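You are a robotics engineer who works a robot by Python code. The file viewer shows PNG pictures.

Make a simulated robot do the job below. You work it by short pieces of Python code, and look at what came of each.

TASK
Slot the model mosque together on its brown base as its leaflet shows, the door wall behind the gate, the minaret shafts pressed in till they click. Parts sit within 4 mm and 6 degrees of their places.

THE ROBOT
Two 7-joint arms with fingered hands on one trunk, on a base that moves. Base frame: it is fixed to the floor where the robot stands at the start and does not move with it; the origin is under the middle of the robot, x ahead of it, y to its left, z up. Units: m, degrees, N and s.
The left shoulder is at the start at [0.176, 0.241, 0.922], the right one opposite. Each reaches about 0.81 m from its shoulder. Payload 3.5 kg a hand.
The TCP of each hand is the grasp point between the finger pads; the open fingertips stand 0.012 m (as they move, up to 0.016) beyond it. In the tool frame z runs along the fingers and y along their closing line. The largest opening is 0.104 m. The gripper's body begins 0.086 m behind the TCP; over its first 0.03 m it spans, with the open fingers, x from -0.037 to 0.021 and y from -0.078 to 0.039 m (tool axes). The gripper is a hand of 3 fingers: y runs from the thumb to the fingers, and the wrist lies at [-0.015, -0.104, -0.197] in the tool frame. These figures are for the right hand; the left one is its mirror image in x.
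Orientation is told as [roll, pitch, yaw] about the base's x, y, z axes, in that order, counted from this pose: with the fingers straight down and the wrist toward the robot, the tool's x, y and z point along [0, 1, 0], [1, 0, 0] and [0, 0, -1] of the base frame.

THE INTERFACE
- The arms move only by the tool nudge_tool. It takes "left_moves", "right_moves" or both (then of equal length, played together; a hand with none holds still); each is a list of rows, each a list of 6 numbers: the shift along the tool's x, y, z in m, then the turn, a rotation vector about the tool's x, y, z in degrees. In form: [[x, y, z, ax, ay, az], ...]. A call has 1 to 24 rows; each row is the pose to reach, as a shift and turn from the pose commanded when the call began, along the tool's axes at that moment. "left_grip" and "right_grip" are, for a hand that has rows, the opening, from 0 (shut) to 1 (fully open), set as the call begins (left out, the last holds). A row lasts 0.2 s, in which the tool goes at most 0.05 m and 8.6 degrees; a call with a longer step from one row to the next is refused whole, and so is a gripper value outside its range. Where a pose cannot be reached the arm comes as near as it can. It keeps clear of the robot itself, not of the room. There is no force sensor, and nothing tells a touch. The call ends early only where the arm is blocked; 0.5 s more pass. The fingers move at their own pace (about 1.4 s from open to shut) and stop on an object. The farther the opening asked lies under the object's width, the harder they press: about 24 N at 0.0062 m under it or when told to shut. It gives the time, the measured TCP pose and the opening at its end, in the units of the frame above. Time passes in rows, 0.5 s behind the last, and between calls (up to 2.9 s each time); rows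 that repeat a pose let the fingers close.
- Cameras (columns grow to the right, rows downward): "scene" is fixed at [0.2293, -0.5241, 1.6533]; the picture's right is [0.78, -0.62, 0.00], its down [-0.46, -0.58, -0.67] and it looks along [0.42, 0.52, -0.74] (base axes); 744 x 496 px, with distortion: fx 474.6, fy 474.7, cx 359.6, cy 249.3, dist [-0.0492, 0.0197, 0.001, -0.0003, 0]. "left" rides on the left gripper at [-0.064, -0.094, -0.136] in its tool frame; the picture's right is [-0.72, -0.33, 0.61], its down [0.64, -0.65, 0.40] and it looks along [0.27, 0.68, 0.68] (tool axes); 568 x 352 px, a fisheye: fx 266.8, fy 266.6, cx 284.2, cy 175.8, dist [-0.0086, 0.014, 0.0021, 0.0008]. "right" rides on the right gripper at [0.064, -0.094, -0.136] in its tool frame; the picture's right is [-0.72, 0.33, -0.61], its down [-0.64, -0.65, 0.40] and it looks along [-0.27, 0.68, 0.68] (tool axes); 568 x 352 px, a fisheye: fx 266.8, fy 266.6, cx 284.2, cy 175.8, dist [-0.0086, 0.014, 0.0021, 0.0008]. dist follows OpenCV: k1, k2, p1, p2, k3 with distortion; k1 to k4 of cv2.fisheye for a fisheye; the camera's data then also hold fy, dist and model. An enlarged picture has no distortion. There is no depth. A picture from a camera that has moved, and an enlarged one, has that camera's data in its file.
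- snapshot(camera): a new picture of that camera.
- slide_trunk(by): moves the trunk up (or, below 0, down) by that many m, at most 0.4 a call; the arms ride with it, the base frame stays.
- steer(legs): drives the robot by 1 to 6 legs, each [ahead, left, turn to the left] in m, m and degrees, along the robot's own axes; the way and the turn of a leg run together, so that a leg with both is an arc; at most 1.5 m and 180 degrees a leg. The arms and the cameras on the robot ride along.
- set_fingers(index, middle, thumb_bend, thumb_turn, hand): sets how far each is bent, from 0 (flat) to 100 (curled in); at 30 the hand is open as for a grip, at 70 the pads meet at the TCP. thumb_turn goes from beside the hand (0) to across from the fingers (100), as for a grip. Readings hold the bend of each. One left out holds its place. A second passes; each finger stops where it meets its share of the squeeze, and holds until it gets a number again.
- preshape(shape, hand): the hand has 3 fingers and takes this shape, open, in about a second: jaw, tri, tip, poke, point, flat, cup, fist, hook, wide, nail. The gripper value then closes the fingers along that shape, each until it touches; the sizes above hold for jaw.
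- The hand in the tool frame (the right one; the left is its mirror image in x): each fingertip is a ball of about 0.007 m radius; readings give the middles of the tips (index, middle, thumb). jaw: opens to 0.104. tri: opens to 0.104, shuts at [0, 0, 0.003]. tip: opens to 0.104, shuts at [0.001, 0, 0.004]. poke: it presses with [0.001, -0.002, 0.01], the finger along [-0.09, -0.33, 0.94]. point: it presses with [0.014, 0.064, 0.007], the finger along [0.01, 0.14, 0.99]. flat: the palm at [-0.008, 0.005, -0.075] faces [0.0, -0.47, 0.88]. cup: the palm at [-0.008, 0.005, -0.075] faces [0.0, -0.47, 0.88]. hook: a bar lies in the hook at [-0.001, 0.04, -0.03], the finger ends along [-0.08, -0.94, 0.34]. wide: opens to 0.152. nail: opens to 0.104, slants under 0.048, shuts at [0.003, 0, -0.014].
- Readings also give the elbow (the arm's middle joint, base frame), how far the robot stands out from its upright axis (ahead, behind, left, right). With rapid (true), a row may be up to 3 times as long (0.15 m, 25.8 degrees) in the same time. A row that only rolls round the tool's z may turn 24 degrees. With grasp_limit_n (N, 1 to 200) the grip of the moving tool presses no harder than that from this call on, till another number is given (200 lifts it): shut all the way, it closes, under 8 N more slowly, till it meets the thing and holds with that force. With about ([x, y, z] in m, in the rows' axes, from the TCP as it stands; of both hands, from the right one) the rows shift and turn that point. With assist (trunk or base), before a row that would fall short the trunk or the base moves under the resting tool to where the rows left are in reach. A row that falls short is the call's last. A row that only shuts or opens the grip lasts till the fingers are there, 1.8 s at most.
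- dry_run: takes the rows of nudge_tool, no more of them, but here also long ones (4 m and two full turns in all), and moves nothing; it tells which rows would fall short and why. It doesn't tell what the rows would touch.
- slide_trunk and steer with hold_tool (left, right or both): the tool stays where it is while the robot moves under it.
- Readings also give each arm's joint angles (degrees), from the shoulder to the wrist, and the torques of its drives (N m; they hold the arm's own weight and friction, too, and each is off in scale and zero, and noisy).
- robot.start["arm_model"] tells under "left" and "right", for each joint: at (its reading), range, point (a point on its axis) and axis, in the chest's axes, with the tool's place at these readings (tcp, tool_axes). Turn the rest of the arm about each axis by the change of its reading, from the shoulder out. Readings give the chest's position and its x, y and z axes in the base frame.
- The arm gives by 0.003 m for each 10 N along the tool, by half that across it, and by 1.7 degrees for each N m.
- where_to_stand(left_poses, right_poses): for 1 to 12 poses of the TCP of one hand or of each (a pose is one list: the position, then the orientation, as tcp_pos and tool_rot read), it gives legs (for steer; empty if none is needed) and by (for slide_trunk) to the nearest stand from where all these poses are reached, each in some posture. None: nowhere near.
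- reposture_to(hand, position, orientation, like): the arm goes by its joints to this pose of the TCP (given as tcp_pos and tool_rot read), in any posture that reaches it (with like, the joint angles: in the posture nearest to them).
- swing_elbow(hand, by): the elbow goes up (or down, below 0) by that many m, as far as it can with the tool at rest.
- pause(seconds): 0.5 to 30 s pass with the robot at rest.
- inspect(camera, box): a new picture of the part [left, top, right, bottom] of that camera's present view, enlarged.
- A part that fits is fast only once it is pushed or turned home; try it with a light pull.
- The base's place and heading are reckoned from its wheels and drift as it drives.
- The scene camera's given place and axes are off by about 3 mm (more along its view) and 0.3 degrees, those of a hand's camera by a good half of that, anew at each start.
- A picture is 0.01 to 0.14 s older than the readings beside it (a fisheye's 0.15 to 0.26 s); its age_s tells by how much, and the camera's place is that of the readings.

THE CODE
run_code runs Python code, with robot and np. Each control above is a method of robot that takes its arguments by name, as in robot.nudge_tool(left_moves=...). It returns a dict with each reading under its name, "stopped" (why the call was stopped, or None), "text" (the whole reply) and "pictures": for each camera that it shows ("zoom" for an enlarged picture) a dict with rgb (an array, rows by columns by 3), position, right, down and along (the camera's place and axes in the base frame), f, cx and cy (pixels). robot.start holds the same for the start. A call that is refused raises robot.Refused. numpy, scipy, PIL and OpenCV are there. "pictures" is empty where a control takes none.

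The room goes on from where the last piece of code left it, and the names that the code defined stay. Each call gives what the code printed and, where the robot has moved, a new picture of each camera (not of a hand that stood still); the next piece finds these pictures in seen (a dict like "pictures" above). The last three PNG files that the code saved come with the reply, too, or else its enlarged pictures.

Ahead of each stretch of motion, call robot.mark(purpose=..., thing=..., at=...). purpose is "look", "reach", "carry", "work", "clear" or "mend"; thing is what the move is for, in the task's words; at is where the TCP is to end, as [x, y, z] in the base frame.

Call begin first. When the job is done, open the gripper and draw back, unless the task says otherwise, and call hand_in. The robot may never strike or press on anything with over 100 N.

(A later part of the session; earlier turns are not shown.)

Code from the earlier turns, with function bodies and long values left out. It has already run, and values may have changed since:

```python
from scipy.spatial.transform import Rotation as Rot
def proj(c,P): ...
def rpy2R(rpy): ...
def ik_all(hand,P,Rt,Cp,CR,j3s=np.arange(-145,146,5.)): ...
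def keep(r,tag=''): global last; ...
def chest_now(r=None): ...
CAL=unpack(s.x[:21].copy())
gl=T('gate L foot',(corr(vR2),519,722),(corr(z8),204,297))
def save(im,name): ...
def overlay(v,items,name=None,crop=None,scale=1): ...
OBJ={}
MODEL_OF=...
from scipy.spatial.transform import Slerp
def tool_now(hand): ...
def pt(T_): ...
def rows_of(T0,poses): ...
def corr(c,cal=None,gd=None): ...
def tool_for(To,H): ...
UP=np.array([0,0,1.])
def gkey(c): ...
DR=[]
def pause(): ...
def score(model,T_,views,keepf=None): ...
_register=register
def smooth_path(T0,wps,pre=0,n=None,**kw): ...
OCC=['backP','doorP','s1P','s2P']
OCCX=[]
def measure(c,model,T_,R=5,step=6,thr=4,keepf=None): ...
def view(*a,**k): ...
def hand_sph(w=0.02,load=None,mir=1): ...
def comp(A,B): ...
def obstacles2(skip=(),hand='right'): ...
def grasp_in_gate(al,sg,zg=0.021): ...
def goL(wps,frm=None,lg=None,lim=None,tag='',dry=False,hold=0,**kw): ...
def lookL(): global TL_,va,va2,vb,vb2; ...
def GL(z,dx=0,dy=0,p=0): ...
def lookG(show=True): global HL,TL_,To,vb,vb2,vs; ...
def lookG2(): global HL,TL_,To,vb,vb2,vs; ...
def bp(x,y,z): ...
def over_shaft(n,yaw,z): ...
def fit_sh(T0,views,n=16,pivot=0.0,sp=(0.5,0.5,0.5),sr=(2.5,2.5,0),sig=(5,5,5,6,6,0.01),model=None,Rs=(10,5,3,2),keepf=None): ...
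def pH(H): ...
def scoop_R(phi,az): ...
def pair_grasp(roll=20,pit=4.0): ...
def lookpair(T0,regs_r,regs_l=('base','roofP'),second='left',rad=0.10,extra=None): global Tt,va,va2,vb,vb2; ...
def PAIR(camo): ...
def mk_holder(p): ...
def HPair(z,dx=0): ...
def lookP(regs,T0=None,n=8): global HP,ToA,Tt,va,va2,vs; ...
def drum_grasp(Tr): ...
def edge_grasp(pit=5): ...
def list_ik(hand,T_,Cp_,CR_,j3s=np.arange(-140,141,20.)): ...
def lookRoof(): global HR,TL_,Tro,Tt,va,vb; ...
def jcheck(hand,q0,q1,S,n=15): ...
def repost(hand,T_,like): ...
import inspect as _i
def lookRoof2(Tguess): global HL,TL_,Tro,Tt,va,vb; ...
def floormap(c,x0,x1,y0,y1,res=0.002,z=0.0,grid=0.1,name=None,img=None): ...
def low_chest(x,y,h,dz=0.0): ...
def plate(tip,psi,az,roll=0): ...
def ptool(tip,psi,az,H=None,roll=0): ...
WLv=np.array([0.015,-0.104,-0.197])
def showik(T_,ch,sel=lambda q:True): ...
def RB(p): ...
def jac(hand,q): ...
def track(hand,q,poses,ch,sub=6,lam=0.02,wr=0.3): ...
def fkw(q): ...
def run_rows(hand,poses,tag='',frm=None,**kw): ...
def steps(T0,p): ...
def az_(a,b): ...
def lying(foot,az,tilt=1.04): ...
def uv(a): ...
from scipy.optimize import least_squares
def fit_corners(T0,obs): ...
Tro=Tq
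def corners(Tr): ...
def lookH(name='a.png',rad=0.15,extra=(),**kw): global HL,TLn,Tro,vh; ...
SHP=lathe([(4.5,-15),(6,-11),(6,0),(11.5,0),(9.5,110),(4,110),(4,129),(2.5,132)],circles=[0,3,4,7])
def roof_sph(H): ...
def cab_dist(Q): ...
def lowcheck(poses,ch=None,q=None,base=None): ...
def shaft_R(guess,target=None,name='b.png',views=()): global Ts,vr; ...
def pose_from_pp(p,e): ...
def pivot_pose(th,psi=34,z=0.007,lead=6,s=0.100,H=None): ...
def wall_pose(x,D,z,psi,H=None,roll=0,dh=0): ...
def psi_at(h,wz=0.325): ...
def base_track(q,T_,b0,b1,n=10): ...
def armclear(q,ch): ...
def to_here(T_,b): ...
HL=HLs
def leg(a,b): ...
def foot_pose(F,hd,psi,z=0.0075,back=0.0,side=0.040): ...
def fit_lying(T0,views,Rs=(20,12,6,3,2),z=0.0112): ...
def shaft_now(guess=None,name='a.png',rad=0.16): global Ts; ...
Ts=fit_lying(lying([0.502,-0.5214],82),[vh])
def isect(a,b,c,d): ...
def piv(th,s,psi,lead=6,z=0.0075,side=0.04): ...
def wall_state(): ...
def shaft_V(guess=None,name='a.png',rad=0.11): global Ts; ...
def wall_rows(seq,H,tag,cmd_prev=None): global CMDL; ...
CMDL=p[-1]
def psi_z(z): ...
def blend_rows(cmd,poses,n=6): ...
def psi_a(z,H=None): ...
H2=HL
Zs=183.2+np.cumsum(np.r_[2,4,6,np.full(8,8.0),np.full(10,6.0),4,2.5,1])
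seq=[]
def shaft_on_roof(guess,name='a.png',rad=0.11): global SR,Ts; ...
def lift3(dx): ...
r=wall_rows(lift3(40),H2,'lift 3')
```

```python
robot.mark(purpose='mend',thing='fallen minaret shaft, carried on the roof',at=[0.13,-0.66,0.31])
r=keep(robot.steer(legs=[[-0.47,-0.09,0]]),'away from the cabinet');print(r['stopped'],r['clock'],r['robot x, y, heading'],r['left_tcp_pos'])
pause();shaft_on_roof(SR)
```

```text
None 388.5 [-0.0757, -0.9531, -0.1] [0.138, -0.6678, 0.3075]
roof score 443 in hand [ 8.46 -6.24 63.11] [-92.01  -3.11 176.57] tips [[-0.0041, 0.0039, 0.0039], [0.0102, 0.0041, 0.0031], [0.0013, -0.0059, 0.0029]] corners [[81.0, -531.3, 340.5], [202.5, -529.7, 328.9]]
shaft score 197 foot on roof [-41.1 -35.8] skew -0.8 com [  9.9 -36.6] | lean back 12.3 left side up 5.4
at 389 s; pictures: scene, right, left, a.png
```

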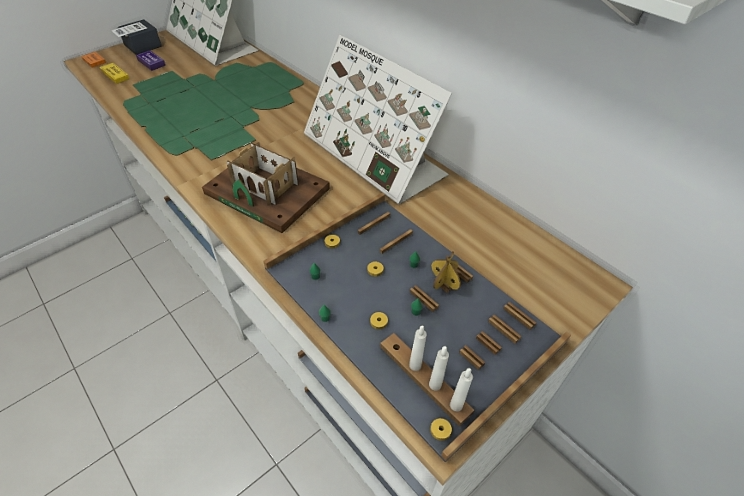

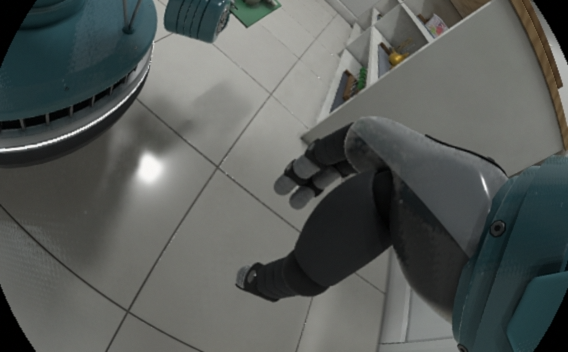

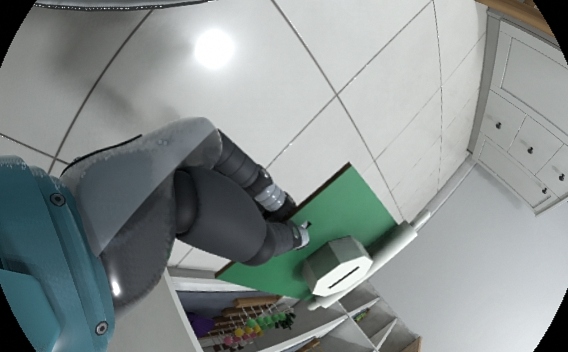

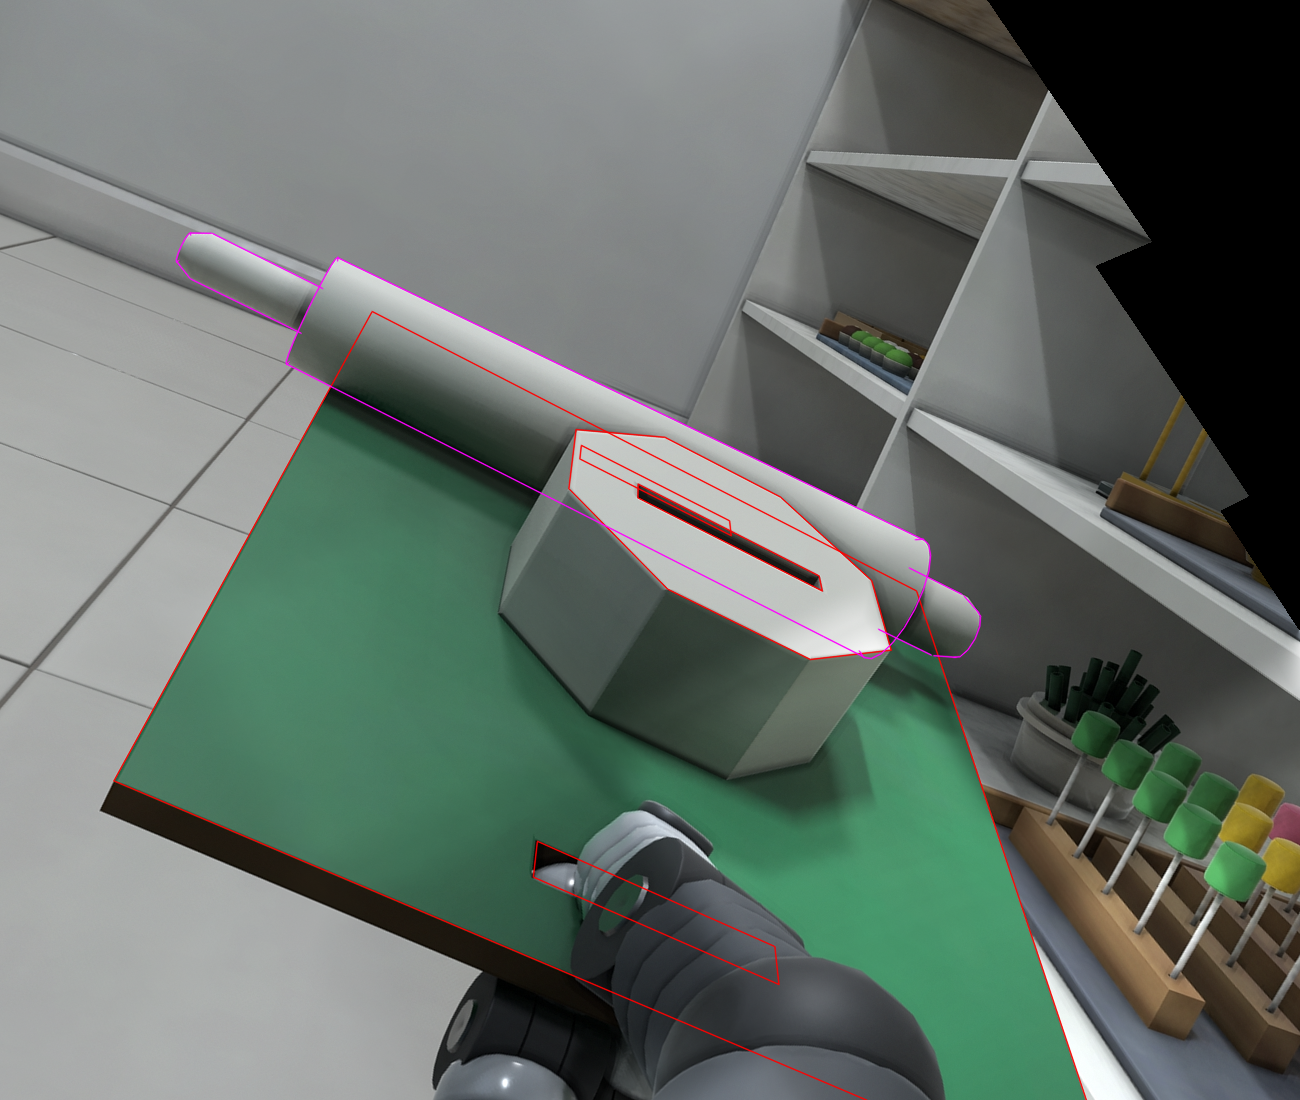

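```python
bx,by,bh=last['robot x, y, heading']
def tray_pose(c,hd,lean=13,side=2):
    R_=plate([0,0,0],90+lean,hd,roll=side)[1];return np.array(c,float),R_
def lvl(wr,hd,lean=13,side=2):
    Rt=tool_for(tray_pose([0,0,0],hd,lean,side),HL)[1];return np.array(wr)-Rt@WLv,Rt
def high_chest(x,y,h):
    b=np.radians(6.7);CRl=np.array([[np.cos(b),0,np.sin(b)],[0,1,0],[-np.sin(b),0,np.cos(b)]]);Rh=Rot.from_euler('z',h,degrees=True).as_matrix()
    return np.array([x,y,0])+Rh@np.array([0.0428,0,1.22]),Rh@CRl
WS=np.array([0.195,0.248,6.5]);chW=high_chest(*WS)
Tt_=tool_for(tray_pose([0.69,0.12,0.995],-55),HL);Wt=Tt_[0]+Tt_[1]@WLv;Wr=Rot.from_euler('z',-6.5,degrees=True).as_matrix()@(Wt-np.r_[WS[:2],0]);print('wrist world',Wt,'robot',Wr)
Tm=tool_now('left');q=np.array(last['left_joint angles']);ch=chest_now()
wA=[lvl(RB([0.27,0.16,0.37]),bh+70),lvl(RB([0.31,0.26,0.42]),bh+20),lvl(RB([0.33,0.28,0.50]),bh-25),lvl(RB([0.36,0.22,0.73]),bh-45)]
pA=smooth_path(Tm,wA,vmax=0.03,wmax=6.5,blend=0.05,acc=0.004);print(len(pA),steps(Tm,pA))
tr=track('left',q,pA,ch);print([np.round(t[0]).astype(int).tolist() for t in tr[3::4]],np.round(tr[-1][0]))
print(robot.dry_run(left_moves=rows_of(Tm,pA[1::2]+[pA[-1]]))['text'][:300]);lowcheck(pA)
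# trunk rise
qq=tr[-1][0]
for dz in np.linspace(0,0.314,8)[1:]:
    k=dz/0.314;a=low_chest(bx,by,bh);b=high_chest(bx,by,bh);c_=(a[0]+(b[0]-a[0])*k,Slerp([0,1],Rot.from_matrix([a[1],b[1]]))(k).as_matrix())
    qq=track('left',qq,[(pA[-1][0]+UP*dz,pA[-1][1])],c_)[-1][0]
print('after trunk',np.round(qq));tr=track('left',qq,[Tt_],chW,sub=12);print('at transfer',np.round(tr[-1][0]))
# right hand's grasp
def side_grasp(Tr,SRx,s=0.080):
    Tsh=comp(Tr,lying([SRx[0],SRx[1],0.0115],SRx[2]));x=Tsh[1][:,2];z=-Tr[1][:,2];z=z-x*(z@x);z/=np.linalg.norm(z);R_=np.c_[x,np.cross(z,x),z]
    return Tsh[0]+x*s-R_@np.array([-0.0016,-0.0005,0.0035]),R_
G=side_grasp(tray_pose([0.69,0.12,0.995],-55,8,0),SR);print(pt(G))
for x in ik_all('right',G[0],G[1],*chW,j3s=np.array([-130.,-110,-90,-70,-50])): print(np.round(x[0]),round(x[1]),np.round(x[2],2))
def shake(foot,th,s=0.080):
    z=uv(th);R_=np.c_[UP,np.cross(z,UP),z];return np.array(foot)+UP*s-R_@np.array([-0.0016,-0.0005,0.0035]),R_
for th in (30,0,-20):
    Tq=shake([0.5871,-0.1957,0.8443],th);print(th,[(np.round(x[0]).astype(int).tolist(),np.round(x[2],2).tolist()) for x in ik_all('right',Tq[0],Tq[1],*chW,j3s=np.array([-110.,-80,-50,-20])) if x[1]>3])
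```

```text
wrist world [0.5105 0.3274 1.0401] robot [0.3225 0.0432 1.0401]
34 (np.float64(0.029822646068734554), np.float64(6.461573314892501))
[[21, 4, -52, 51, -36, -101, -31], [23, 16, -59, 59, -41, -93, -39], [27, 28, -67, 71, -48, -82, -49], [33, 40, -75, 81, -55, -67, -55], [39, 49, -81, 94, -63, -52, -62], [48, 57, -84, 112, -56, -42, -78], [60, 61, -87, 132, -33, -43, -100], [71, 61, -88, 141, -15, -46, -112]] [  73.   61.  -88.  142.  -12.  -47. -113.]
every row is in reach
left fingertips at the last pose, as now bent (base frame): [[0.467, -0.86, 0.664], [0.457, -0.87, 0.662], [0.461, -0.862, 0.673]]
{'hand': 190, 'roof': 65, 'fore': 205, 'upper': 201, 'base': 85, 'stretch': 555, 'floor': 329} q end [  73   61  -88  142  -12  -47 -113] min|j6| 42 err 0.0002
after trunk [  70.   53.  -95.  119.   -0.  -32. -111.]
at transfer [  70.   21.  -99.  112.    2.  -43. -116.]
(array([ 743.4,  114.4, 1013.6]), array([ -0.92,  -8.  , -55.86]))
[ 123.   14. -130.   97.   83.  -90.  138.] 17 [ 0.56 -0.01  1.33]
[ 123.   14. -130.   97.  -97.   90.  -42.] 17 [ 0.56 -0.01  1.33]
[ 109.   22. -110.   97.   68. -106.  134.] 9 [ 0.58 -0.04  1.27]
[ 109.   22. -110.   97. -112.  106.  -46.] 9 [ 0.58 -0.04  1.27]
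30 [([36, 88, -110, 108, -73, -87, -112], [0.33, -0.28, 1.18]), ([36, 88, -110, 108, 107, 87, 68], [0.33, -0.28, 1.18]), ([6, 88, -80, 108, -74, -86, -112], [0.32, -0.28, 1.18]), ([6, 88, -80, 108, 106, 86, 68], [0.32, -0.28, 1.18]), ([-22, 87, -50, 108, -75, -84, -113], [0.32, -0.28, 1.18]), ([-22, 87, -50, 108, 105, 84, 67], [0.32, -0.28, 1.18]), ([-50, 84, -20, 108, -78, -81, -114], [0.3, -0.28, 1.17]), ([-50, 84, -20, 108, 102, 81, 66], [0.3, -0.28, 1.17])]
0 [([41, 76, -110, 120, -44, -112, -129], [0.36, -0.26, 1.13]), ([41, 76, -110, 120, 136, 112, 51], [0.36, -0.26, 1.13]), ([14, 77, -80, 120, -49, -107, -134], [0.33, -0.27, 1.12]), ([14, 77, -80, 120, 131, 107, 46], [0.33, -0.27, 1.12]), ([-12, 74, -50, 120, -54, -101, -139], [0.3, -0.27, 1.11]), ([-12, 74, -50, 120, 126, 101, 41], [0.3, -0.27, 1.11]), ([-34, 62, -20, 120, -63, -88, -147], [0.24, -0.25, 1.08]), ([-34, 62, -20, 120, 117, 88, 33], [0.24, -0.25, 1.08])]
-20 [([-21, 44, -20, 119, -62, -98, -165], [0.23, -0.19, 1.01]), ([-21, 44, -20, 119, 118, 98, 15], [0.23, -0.19, 1.01])]
at 389 s; pictures: scene
```

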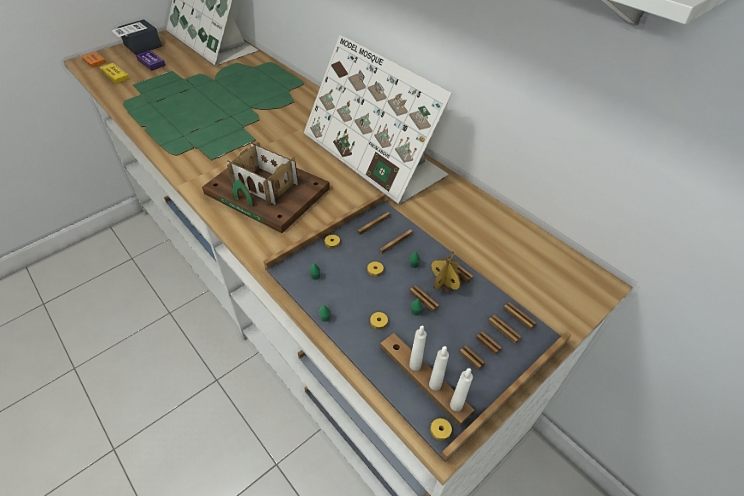

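```python
SH0=np.array([0.5871,-0.1957,0.8443]);nb=np.array([0.5882,-0.2478])
for th in (0,-10,-20,-30):
    Tq=shake(SH0,th);o=[]
    for w_ in (0.018,0.032):
        S=hand_sph(w_);Q=Tq[0]+S[:,:3]@Tq[1].T;o.append(round((np.hypot(*(Q[:,:2]-nb).T)-S[:,3]-0.0102).min()*1000))
    print(th,o)
def bestm(hand,T_,ch,sign,j3s=np.arange(-130,-29,20.)):
    s=[x for x in ik_all(hand,T_[0],T_[1],*ch,j3s=j3s) if x[0][5]*sign>0];return max(s,key=lambda x:x[1]) if s else None
res=[]
for h in (5,-10,-25):
 for X in (0.10,0.16,0.20):
  for Y in (-0.05,0.05,0.15,0.25):
   ch_=high_chest(X,Y,h);a=bestm('right',shake(SH0,-20),ch_,1)
   if a is None or a[1]<8: continue
   Wh=shake(SH0,-20);Wh=Wh[0]+Wh[1]@(WLv*[-1,1,1])
   if np.hypot(Wh[0]-X,Wh[1]-Y)<0.30: continue
   for c_ in ([0.66,0.10],[0.70,0.05],[0.66,-0.02],[0.72,-0.05]):
    for hd in (-40,-55,-70):
     Tp=tray_pose(c_+[0.99],hd,8,0);Tl=tool_for(Tp,HL);W=Tl[0]+Tl[1]@WLv
     if np.hypot(W[0]-X,W[1]-Y)<0.31: continue
     b=bestm('left',Tl,ch_,-1);g=bestm('right',side_grasp(Tp,SR),ch_,1)
     if b is None or g is None: continue
     res.append((min(a[1],b[1],g[1]),h,X,Y,c_,hd,a,b,g))
res.sort(key=lambda t:-t[0])
for t in res[:14]: print(round(t[0]),t[1:6],'holder',np.round(t[6][0]).astype(int),'left',np.round(t[7][0]).astype(int),'grasp',np.round(t[8][0]).astype(int))
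```

```text
0 [11, 5]
-10 [16, 10]
-20 [19, 13]
-30 [20, 16]
31 (-10, 0.16, 0.25, [0.7, 0.05], -40) holder [  5  28 -30 105 113  80   1] left [  65   14  -90  110    2  -74 -107] grasp [ 106    9 -110   79 -121   84  -75]
30 (-10, 0.16, 0.15, [0.72, -0.05], -40) holder [  2   9 -30 104  96  78  -5] left [  67   15  -90  107    4  -71 -107] grasp [ 105    7 -110   71 -121   82  -79]
29 (-10, 0.16, 0.25, [0.72, -0.05], -55) holder [  5  28 -30 105 113  80   1] left [  71    6  -90   89   14  -49 -119] grasp [ 104   16 -110   68 -121   85  -77]
29 (-10, 0.1, 0.25, [0.66, -0.02], -55) holder [ 15  22 -30  93 113  76   1] left [  71   12  -90   95   13  -50 -119] grasp [ 104   12 -110   67 -120   86  -76]
26 (-25, 0.2, 0.25, [0.72, -0.05], -40) holder [  7  13 -30 100 103  63  -4] left [  47    8  -70  105  -12  -83 -120] grasp [  93    4  -90   68 -138   82  -97]
26 (-10, 0.2, 0.25, [0.72, -0.05], -55) holder [ -2  32 -30 111 112  83   3] left [  68    6  -90   96   10  -57 -117] grasp [ 106   22 -110   83 -122   89  -71]
25 (-10, 0.1, 0.15, [0.66, -0.02], -40) holder [ 12   6 -30  92  99  77  -4] left [  86   17 -110  112    8  -68  -86] grasp [ 105    2 -110   68 -120   83  -78]
25 (-10, 0.1, 0.25, [0.66, -0.02], -40) holder [ 15  22 -30  93 113  76   1] left [  68    2  -90   92    5  -69 -107] grasp [ 106   17 -110   77 -123   78  -82]
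25 (-10, 0.1, 0.25, [0.7, 0.05], -40) holder [ 15  22 -30  93 113  76   1] left [  70   15  -90  100    7  -63 -108] grasp [  93    2  -90   54 -138   84  -94]
24 (-10, 0.1, 0.25, [0.72, -0.05], -55) holder [ 15  22 -30  93 113  76   1] left [  75    5  -90   75   22  -38 -125] grasp [  94    1  -90   33 -136   80  -98]
24 (-10, 0.16, 0.15, [0.72, -0.05], -55) holder [  2   9 -30 104  96  78  -5] left [  87   22 -110  107    8  -46  -96] grasp [ 104    1 -110   60 -117   89  -73]
23 (-10, 0.16, 0.25, [0.7, 0.05], -55) holder [  5  28 -30 105 113  80   1] left [  86   22 -110  111    7  -50  -95] grasp [ 105    4 -110   69 -117   92  -69]
23 (-10, 0.16, 0.25, [0.72, -0.05], -70) holder [  5  28 -30 105 113  80   1] left [  89   10 -110   84   23  -22 -113] grasp [ 103   10 -110   56 -117   92  -72]
23 (5, 0.1, 0.05, [0.72, -0.05], -40) holder [  6   4 -30  98  93  92  -5] left [  72   14  -90   95   15  -48 -120] grasp [ 104    8 -110   60 -119   85  -78]
at 389 s; pictures: none, as the robot has not moved
```

```python
ch=chest_now();TR=(RB([0.52,-0.42,0.745]),rpy2R([0,0,bh-10]))
for x in ik_all('right',TR[0],TR[1],*ch,j3s=np.array([-130.,-110,-90,-70])):
    if x[0][5]>0:
        S=hand_sph(0.06);o=jcheck('right',np.array(last['right_joint angles']),x[0],S,n=25);Q=np.array([k[2] for k in o])
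        P=np.array([k[0] for k in o]);a=P[-1]-P[0];t=np.clip((P-P[0])@a/(a@a),0,1);dev=np.linalg.norm(P-P[0]-t[:,None]*a,axis=1).max()
        print(np.round(x[0]),round(x[1]),'dev',round(dev,3),'max y',round(Q[...,1].max(),3),'min z',round(P[:,2].min(),3),'max x',round(Q[...,0].max(),3))
        if x[0][2]==-110: like=x[0]
robot.mark(purpose='mend',thing='fallen minaret shaft, carried on the roof',at=[float(x) for x in TR[0]])
try: repost('right',TR,like)
except robot.Refused as e: print('refused',e)
```

```text
[ 152.   99. -110.  131. -110.   76. -136.] 13 dev 0.277 max y -1.02 min z 0.406 max x 0.621
[ 129.   99.  -90.  131. -109.   72. -135.] 13 dev 0.271 max y -1.02 min z 0.406 max x 0.617
[ 107.   99.  -70.  131. -109.   69. -134.] 13 dev 0.259 max y -1.02 min z 0.406 max x 0.615
t 393.2 None err [ 1.1 -0.6 -0.9] 0.13 [139.7, 98.8, -99.1, 131.0, -109.7, 74.0, -135.9]
at 393 s; pictures: scene, right
```

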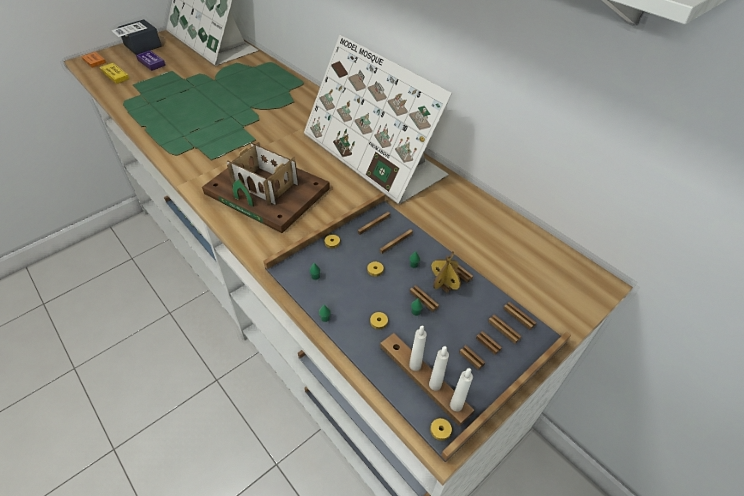

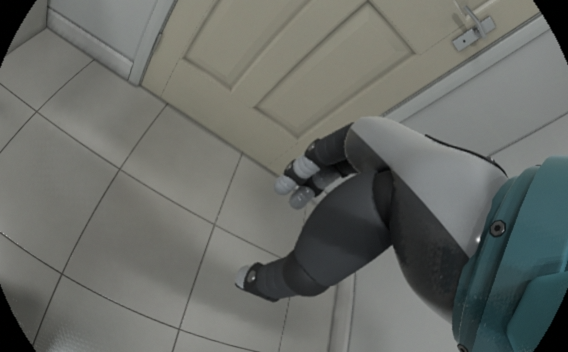

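```python
Tm=tool_now('left');bx,by,bh=last['robot x, y, heading']
wA=[lvl(RB([0.27,0.15,0.375]),bh+68),lvl(RB([0.30,0.23,0.45]),bh+18),lvl(RB([0.33,0.25,0.57]),bh-18),lvl(RB([0.36,0.22,0.72]),bh-32)]
pA=smooth_path(Tm,wA,vmax=0.036,wmax=7.5,blend=0.06,acc=0.008,n=24);print(len(pA),steps(Tm,pA));lowcheck(pA)
C_=np.array([Tm[0]]*2+[P+R@HL[0] for P,R in [Tm]+pA+[pA[-1]]]);C_[0]=C_[1]=C_[2];print('max acc',np.round(np.linalg.norm(np.diff(C_,2,axis=0),axis=1).max()/0.04,2),'min lean',min(np.degrees(np.arcsin(-(R@HL[1])[2,1])) for P,R in pA))
robot.mark(purpose='mend',thing='fallen minaret shaft, carried on the roof',at=[float(x) for x in pA[-1][0]])
r=run_rows('left',pA,'turn and raise the roof')
if r is not None:
    pause();shaft_on_roof(SR)
```

```text
24 (np.float64(0.035184276016060494), np.float64(7.372224642360064))
{'hand': 222, 'roof': 98, 'fore': 222, 'upper': 219, 'base': 86, 'stretch': 554, 'floor': 329} q end [  64   60  -79  141  -16  -56 -110] min|j6| 53 err 0.0002
max acc 0.22 min lean 12.35062625569246
left t 398.5 stopped None at [ 486.2 -817.5  656.2] [-156.     78.27   -4.54] err [ 4.6 -0.  -1.2] q [63.1, 59.3, -78.4, 140.0, -15.6, -55.9, -110.5] elbow [0.213, -0.4659, 0.7563]
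roof score 434 in hand [ 6.92 -6.94 63.14] [ -92.94   -2.36 -178.53] tips [[-0.0078, 0.0036, 0.0035], [0.0117, 0.0041, 0.0024], [0.0, -0.0068, 0.0027]] corners [[630.7, -840.0, 692.9], [569.9, -944.8, 678.8]]
shaft score 165 foot on roof [-41.4 -36. ] skew -0.5 com [  9.6 -36.5] | lean back 13.4 left side up 6.6
at 399 s; pictures: scene, left, a.png
```

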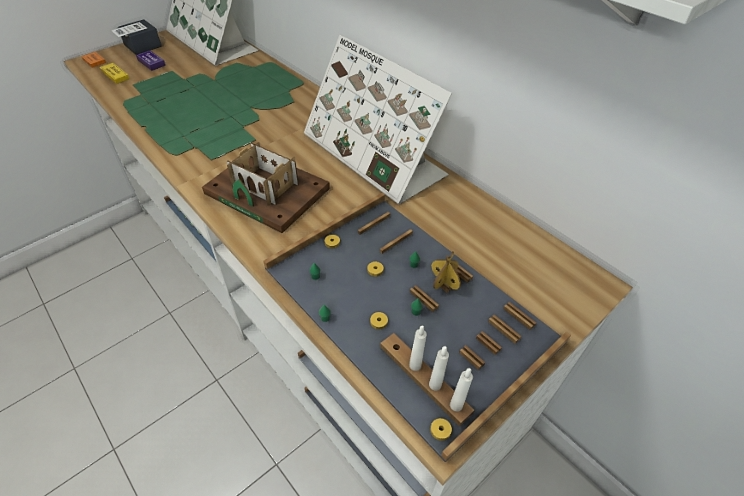

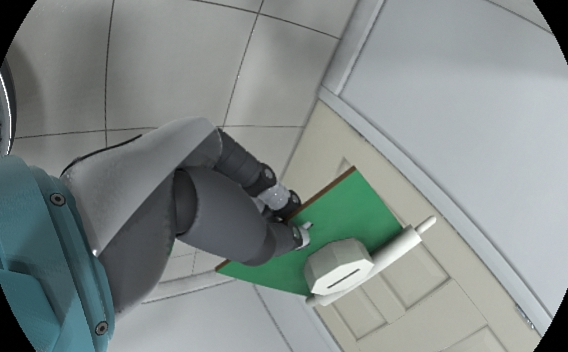

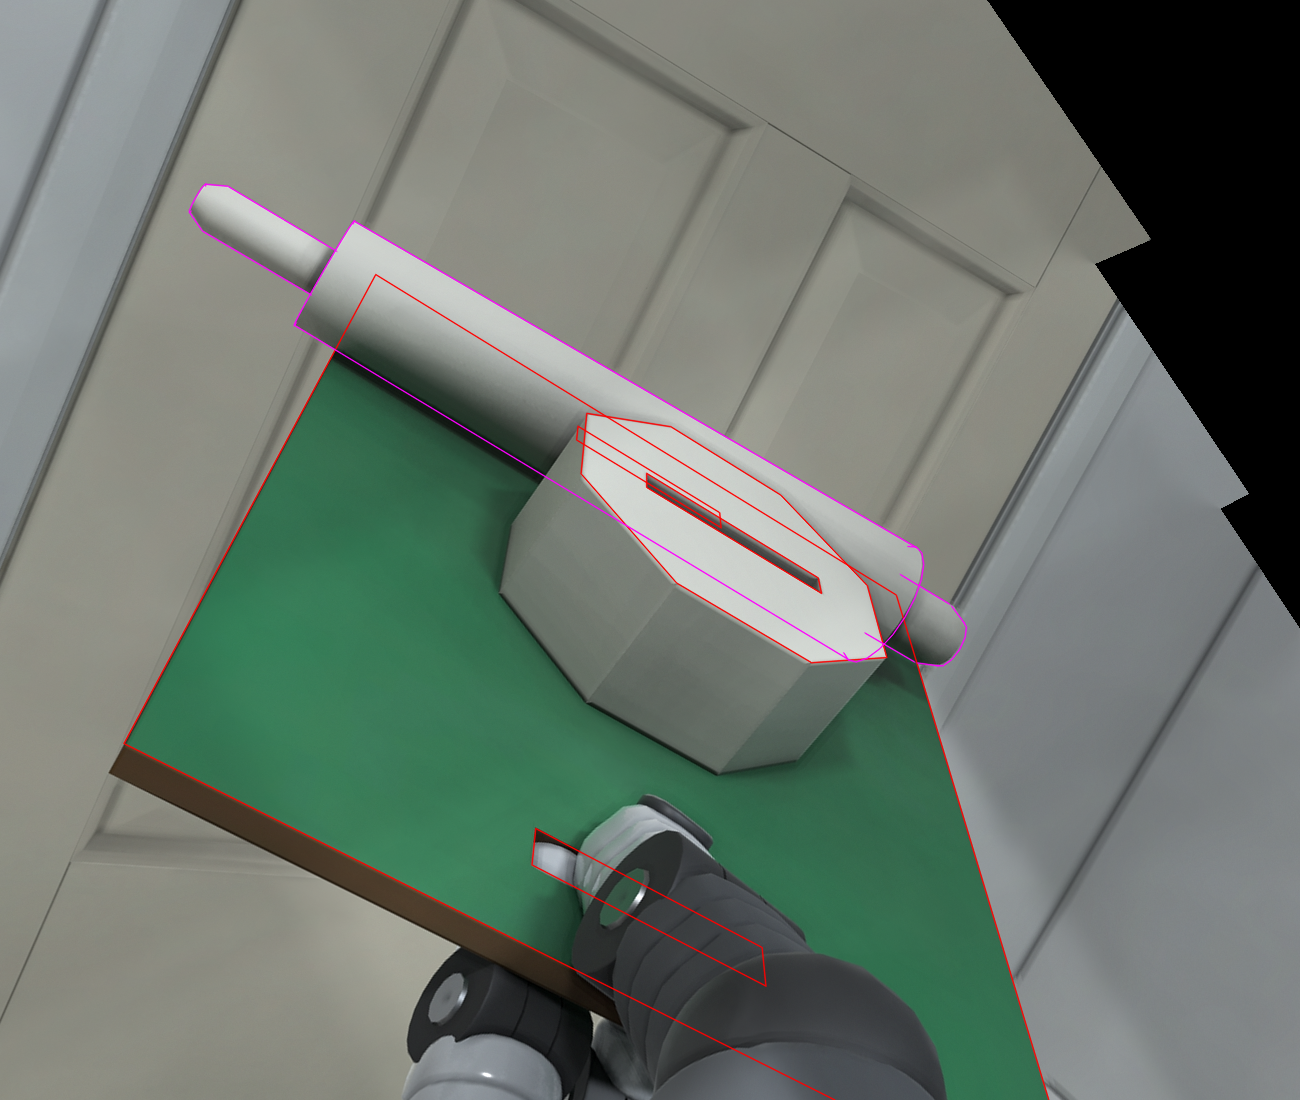

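```python
robot.mark(purpose='mend',thing='fallen minaret shaft, carried on the roof',at=[float(x) for x in RB([0.49,-0.04,1.02])])
r=keep(robot.slide_trunk(by=0.314),'trunk up');print(r['stopped'],r['clock'],r['left_tcp_pos'],r['left_tool_rot'],r['left_joint angles'],r['right_tcp_pos'],r['right_joint angles'],r['chest position'])
bx,by,bh=last['robot x, y, heading']
Tg=tool_for(tray_pose(RB([0.575,-0.092,1.035]),bh-32,13,2),HL);Tm=tool_now('left')
p=smooth_path(Tm,[Tg],vmax=0.03,acc=0.006);tr=track('left',np.array(last['left_joint angles']),p,chest_now());print(len(p),np.round(tr[-1][0]),'min|j6|',min(abs(t[0][5]) for t in tr))
r=run_rows('left',p,'roof to hand-off pose')
if r is not None:
    pause();shaft_on_roof(SR);print(last['stands out'],last['right_tcp_pos'])
```

```text
None 403.5 [0.4835, -0.8183, 0.9711] [-155.6, 77.7, -4.7] [56.8, 50.9, -78.9, 116.5, 0.0, -41.5, -115.2] [0.4443, -1.3736, 1.0593] [81.3, 75.2, -64.0, 105.2, -114.5, 72.7, -139.7] [-0.0382, -0.9533, 1.2173]
11 [  62.   19.  -80.  113.    3.  -68. -115.] min|j6| 41.92907292955539
left t 406.2 stopped None at [  449.7 -1010.5  1016.4] [179.18  80.12 -30.87] err [ 0.3 -0.9 -0.7] q [62.0, 18.8, -80.0, 113.3, 3.6, -68.0, -114.9] elbow [0.2261, -0.6422, 1.0504]
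roof score 406 in hand [ 7.85 -4.86 63.41] [-91.05  -3.01 179.93] tips [[-0.0055, 0.0024, 0.0035], [0.0117, 0.0041, 0.0024], [-0.0002, -0.0071, 0.0025]] corners [[596.1, -1038.5, 1041.0], [529.5, -1140.8, 1040.4]]
shaft score 168 foot on roof [-41.3 -35.9] skew -0.5 com [  9.7 -36.3] | lean back 10.9 left side up 0.3
[0.589, 0.24, 0.368, 0.592] [0.4443, -1.3737, 1.0597]
at 407 s; pictures: scene, right, left, a.png
```

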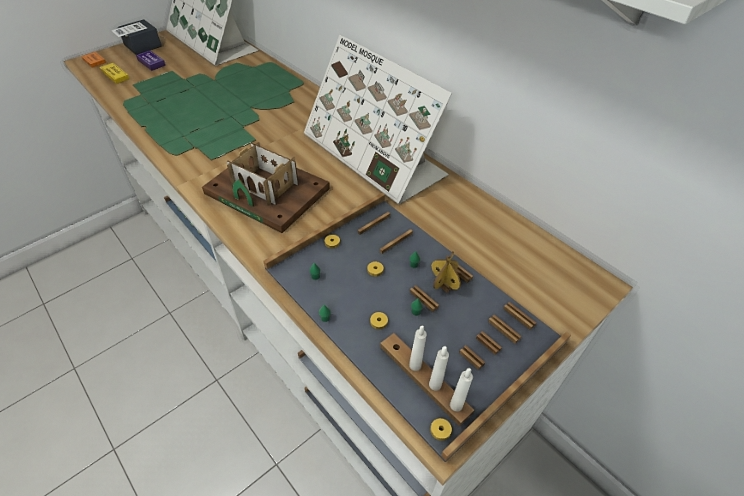

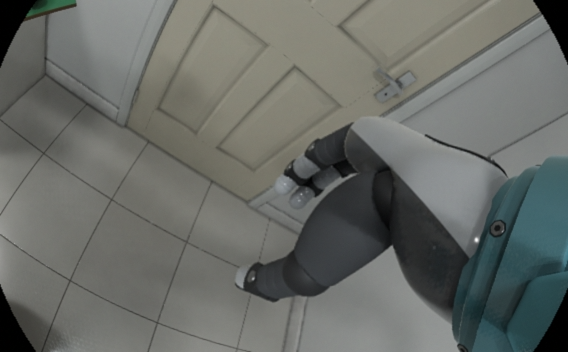

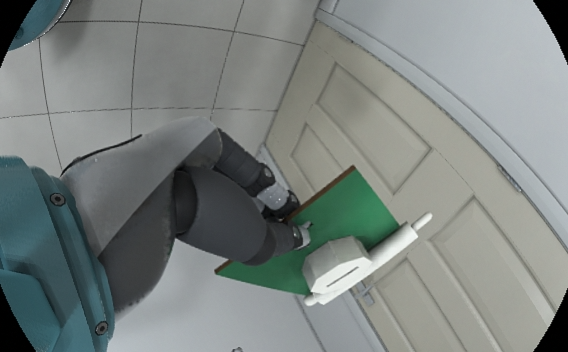

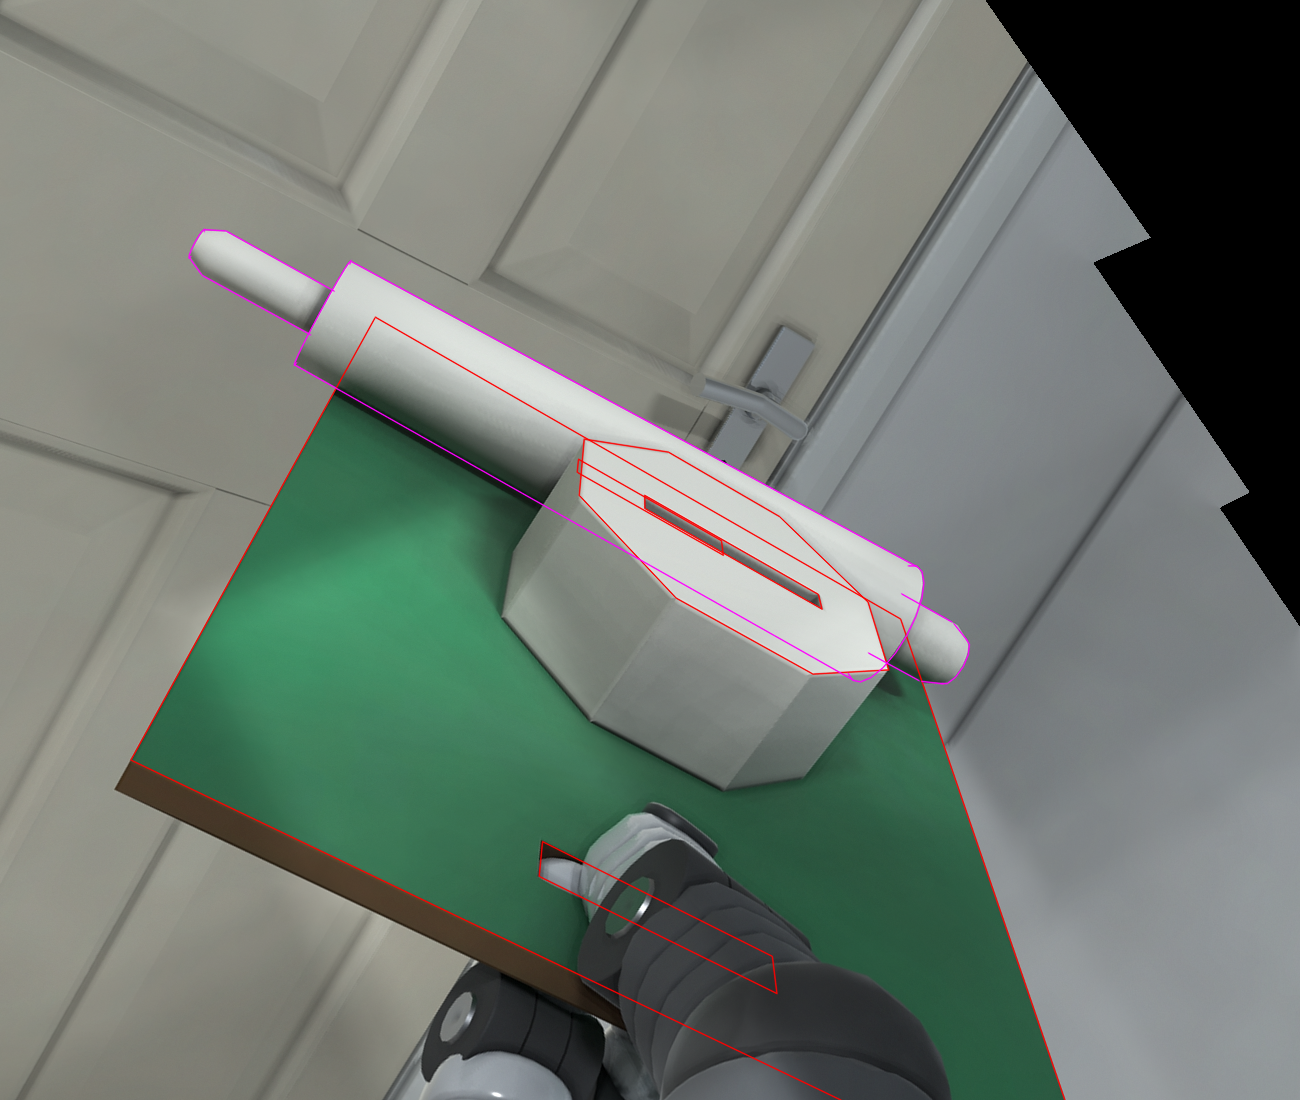

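```python
b0=np.array(last['robot x, y, heading']);bm=np.array([-0.05,0.08,b0[2]]);b2=np.array([0.155,0.205,-10.9])
robot.mark(purpose='mend',thing='fallen minaret shaft, carried on the roof',at=[0.66,0.06,1.02])
r=keep(robot.steer(legs=[leg(b0,bm),leg(bm,b2)]),'back to the counter');DR.clear();print(r['stopped'],r['clock'],r['robot x, y, heading'],r['left_tcp_pos'],r['right_tcp_pos'])
pause();shaft_on_roof(SR)
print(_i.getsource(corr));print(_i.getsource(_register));print(CAL.keys(),CAL['F0'] if 'F0' in CAL else None);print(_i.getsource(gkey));print(OCC if len(str(OCC))<1500 else list(OCC))
vr=view('right',[0.66,-0.20,0.85],0.20,W=1400,H=1100,up=(1,0,0));save(overlay(vr,[(MODEL_OF[k],OBJ[k]) for k in ('sh1','sh2','sh3','rg2','cp1','rg3','holdhA','holdhB','holdhG','pairT')]),'b.png')
```

```text
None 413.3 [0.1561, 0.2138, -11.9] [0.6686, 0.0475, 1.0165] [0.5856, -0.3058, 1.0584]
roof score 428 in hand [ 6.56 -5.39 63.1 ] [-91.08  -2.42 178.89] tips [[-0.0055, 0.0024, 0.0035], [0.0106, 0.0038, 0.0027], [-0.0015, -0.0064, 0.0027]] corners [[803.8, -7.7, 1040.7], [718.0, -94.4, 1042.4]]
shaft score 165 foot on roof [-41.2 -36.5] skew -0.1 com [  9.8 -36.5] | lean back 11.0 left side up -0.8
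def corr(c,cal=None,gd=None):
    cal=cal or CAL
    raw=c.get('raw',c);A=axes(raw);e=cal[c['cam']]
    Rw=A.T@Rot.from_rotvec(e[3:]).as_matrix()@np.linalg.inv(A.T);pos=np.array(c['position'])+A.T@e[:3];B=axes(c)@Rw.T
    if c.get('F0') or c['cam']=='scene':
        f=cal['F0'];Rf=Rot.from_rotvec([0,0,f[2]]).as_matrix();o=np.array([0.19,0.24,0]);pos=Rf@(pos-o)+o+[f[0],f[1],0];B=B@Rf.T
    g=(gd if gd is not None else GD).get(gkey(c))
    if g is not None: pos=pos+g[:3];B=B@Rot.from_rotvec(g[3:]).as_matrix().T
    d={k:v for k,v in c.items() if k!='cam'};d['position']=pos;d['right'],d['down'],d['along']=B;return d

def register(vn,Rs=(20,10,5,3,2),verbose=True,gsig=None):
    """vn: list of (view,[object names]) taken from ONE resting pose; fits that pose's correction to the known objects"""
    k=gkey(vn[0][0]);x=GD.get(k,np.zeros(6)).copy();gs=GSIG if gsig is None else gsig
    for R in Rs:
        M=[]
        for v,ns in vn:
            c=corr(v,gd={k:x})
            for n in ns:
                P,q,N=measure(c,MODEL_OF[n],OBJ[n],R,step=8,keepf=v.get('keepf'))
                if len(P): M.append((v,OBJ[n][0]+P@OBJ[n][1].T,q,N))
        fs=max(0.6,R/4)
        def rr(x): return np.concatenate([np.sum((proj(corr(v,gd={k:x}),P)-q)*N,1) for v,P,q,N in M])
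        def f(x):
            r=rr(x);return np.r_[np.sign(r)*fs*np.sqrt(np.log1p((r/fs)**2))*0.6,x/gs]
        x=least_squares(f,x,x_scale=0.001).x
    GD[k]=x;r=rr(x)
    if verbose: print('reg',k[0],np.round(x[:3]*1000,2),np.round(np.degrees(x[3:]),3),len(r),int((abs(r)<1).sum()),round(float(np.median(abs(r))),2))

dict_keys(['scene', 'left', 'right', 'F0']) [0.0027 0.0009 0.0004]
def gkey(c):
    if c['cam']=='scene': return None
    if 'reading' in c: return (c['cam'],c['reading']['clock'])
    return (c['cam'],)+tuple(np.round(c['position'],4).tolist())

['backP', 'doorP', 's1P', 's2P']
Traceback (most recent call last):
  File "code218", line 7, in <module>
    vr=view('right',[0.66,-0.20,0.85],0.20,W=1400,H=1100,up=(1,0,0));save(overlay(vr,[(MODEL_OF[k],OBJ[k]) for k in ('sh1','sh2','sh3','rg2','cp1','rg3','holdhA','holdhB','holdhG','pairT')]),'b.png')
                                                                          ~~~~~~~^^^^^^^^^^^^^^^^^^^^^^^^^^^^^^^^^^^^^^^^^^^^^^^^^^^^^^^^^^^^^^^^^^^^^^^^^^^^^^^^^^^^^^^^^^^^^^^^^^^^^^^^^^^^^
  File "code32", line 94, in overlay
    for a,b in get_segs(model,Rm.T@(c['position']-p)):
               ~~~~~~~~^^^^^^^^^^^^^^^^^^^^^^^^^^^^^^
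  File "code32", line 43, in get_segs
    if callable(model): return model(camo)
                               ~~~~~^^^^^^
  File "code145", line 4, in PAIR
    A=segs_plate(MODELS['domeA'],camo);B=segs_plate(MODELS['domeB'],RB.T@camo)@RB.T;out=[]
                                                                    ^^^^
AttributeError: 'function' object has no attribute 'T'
at 414 s; pictures: scene, right, left, a.png
```

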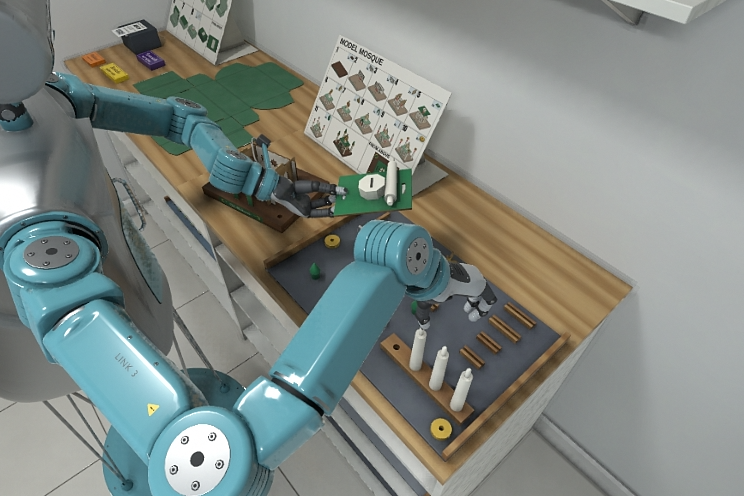

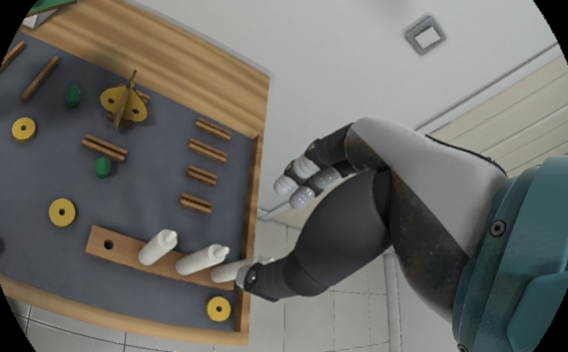

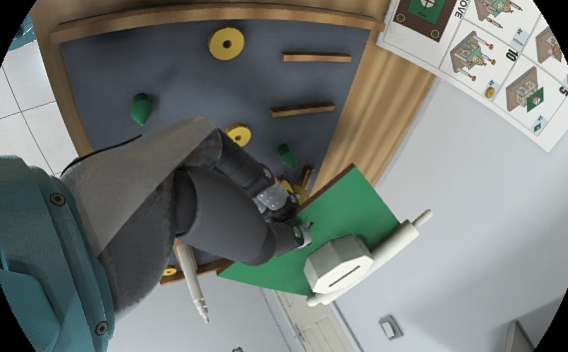

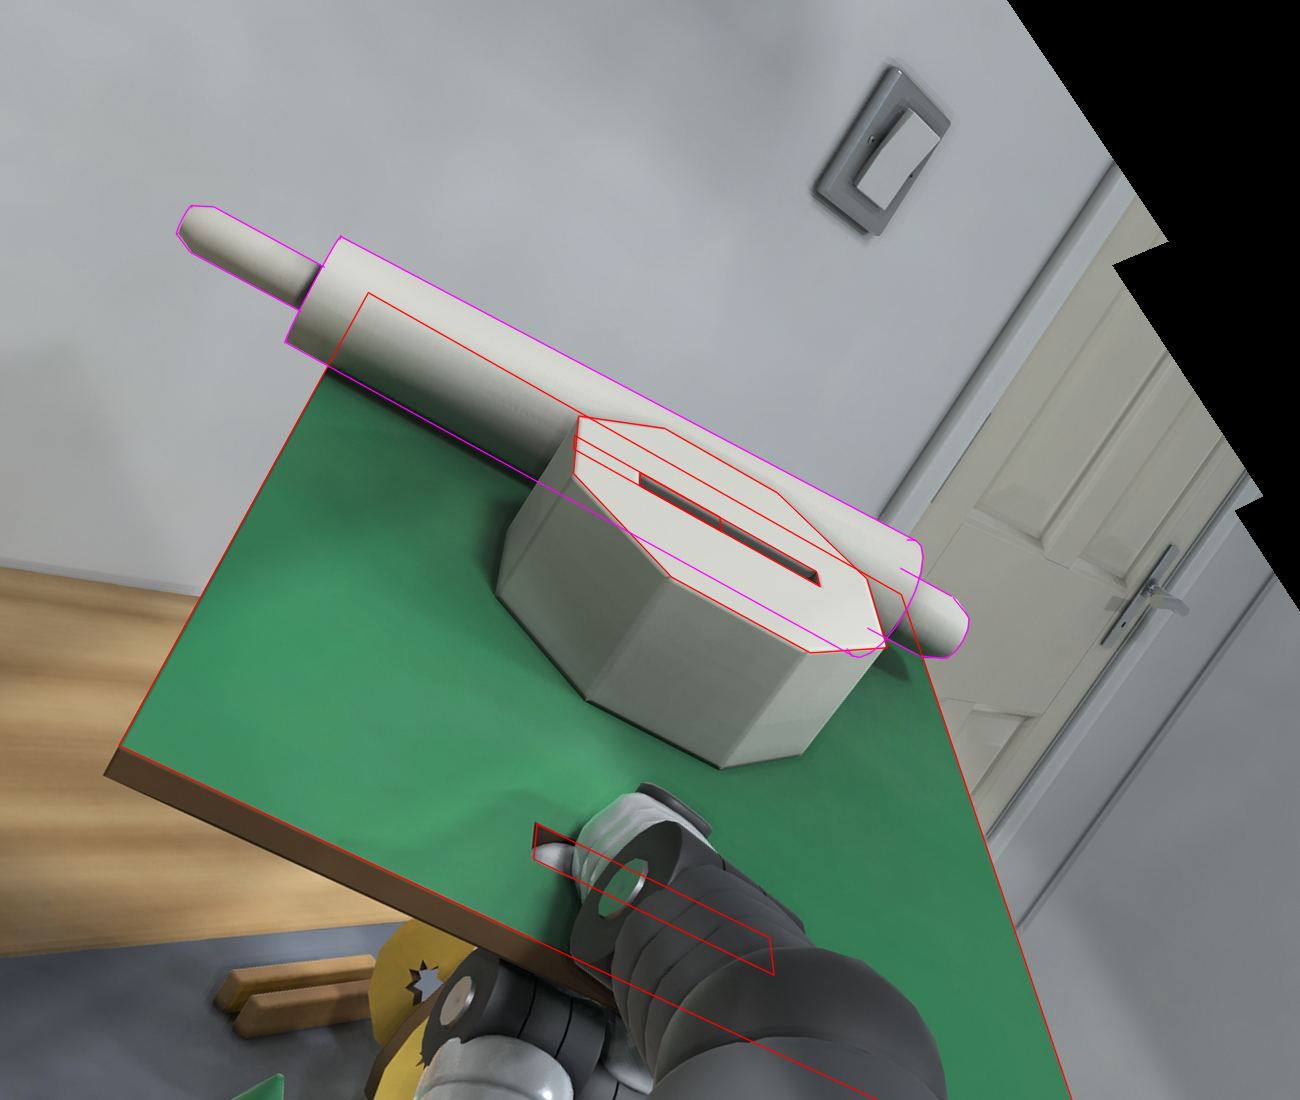

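```python
print(last['clock'],last['robot x, y, heading'],last['left_fingertips'])
import types,dis
old={}
for n,f in list(globals().items()):
    if isinstance(f,types.FunctionType) and f.__code__.co_filename.startswith('code'):
        k=int(f.__code__.co_filename[4:])
        if k<160:
            def gl(co):
                s={i.argval for i in dis.get_instructions(co) if i.opname=='LOAD_GLOBAL'}
                for c_ in co.co_consts:
                    if isinstance(c_,types.CodeType): s|=gl(c_)
                return s
            for g in gl(f.__code__): old.setdefault(g,[]).append(n)
import builtins
for g,fs in sorted(old.items()):
    if hasattr(builtins,g): continue
    v=globals().get(g)
    if isinstance(v,types.FunctionType):
        if v.__code__.co_filename.startswith('code') and int(v.__code__.co_filename[4:])>=160: print('REDEFINED',g,v.__code__.co_filename,fs)
    elif not isinstance(v,(types.ModuleType,type)): print(g,type(v).__name__,getattr(v,'shape',''),fs[:4])
```

```text
413.8 [0.1557, 0.2135, -11.9] [[-0.0055, 0.0024, 0.0035], [0.0106, 0.0038, 0.0027], [-0.0015, -0.0064, 0.0027]]
ACC list  ['go', 'dr_add', 'cmd_now']
AM dict  ['fk_chest', 'ik', 'ik_family', 'ik_all']
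BOX dict  ['visible']
CAL dict  ['corr', 'globalfit', 'refit', 'fn']
DR list  ['go', 'dr_add', 'cmd_now', 'repost']
GD dict  ['corr', 'globalfit', 'register', 'tool_true']
GSIG ndarray (6,) ['globalfit', '_register']
H tuple  ['SW', 'RF', 'DA', 'DB']
HL tuple  ['GL', 'lookG']
HOLE dict  ['hole']
HP tuple  ['HPair', 'lookP']
HR tuple  ['lookRoof']
HT float  ['segs_plate']
I3 ndarray (3, 3) ['shape_fit', 'lookG', 'lookP']
LEVEL dict  ['globalfit']
LOG list  ['keep']
MODELS dict  ['get_segs', 'PAIR']
MODEL_OF dict  ['globalfit', 'register', 'look', 'recheck']
MOUNT dict  ['tool_from_cam', 'refit', 'fn']
MSAMP dict  ['add_mount', 'mount']
N0 ndarray (3,) ['Vt']
OBJ dict  ['globalfit', 'objpt', 'register', 'onbase']
OCC list  ['measure', 'visible']
OCCX list  ['visible']
REDEFINED RB code170 ['PAIR']
R_ref ndarray (3, 3) ['rpy2R', 'R2rpy', 'Rtool_for', 'pih']
SIG ndarray (21,) ['globalfit']
STALE set  ['globalfit']
TL_ tuple  ['lookL', 'lookG', 'lookRoof']
Tg tuple  ['lookL']
To tuple  ['lookG', 'lookG2']
ToA tuple  ['lookP']
Tro tuple  ['lookRoof']
Tt tuple  ['lookP', 'lookRoof']
UP ndarray (3,) ['look', 'lookL', 'scoop_R', 'lookpair']
VIEWS list  ['globalfit']
_cache dict  ['ik_all']
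big ndarray (6,) ['look', 'recheck', 'lookL', 'lookG']
last dict  ['chest_now', '_view', 'obstacles2', 'lookL']
robot Robot <function Robot.__getattr__.<locals>.call at 0x7f83388b44a0> ['zoom', 'tool_now', 'go', 'grip']
va dict  ['look', 'lookL', 'lookpair', 'lookP']
va2 dict  ['look', 'lookL', 'lookpair', 'lookP']
vb dict  ['look', 'recheck', 'lookL', 'lookG']
vb2 dict  ['lookL', 'lookG', 'lookG2', 'lookpair']
vs list  ['recheck', 'lookG', 'lookG2', 'lookP']
at 414 s; pictures: none, as the robot has not moved
```

```python
rob=RB;RB=Rot.from_euler('z',90,degrees=True).as_matrix()
print(OCCX, [k for k in OBJ if k not in MODEL_OF])
vr=view('right',[0.66,-0.20,0.85],0.20,W=1400,H=1100,up=(1,0,0))
names=['sh1','sh2','sh3','rg1','rg2','cp0','cp1','rg3','holdhA','holdhB','holdhG','pairT']
save(overlay(vr,[(MODEL_OF[k],OBJ[k]) for k in names]),'b.png')
```

```text
[] []
at 414 s; pictures: b.png
```

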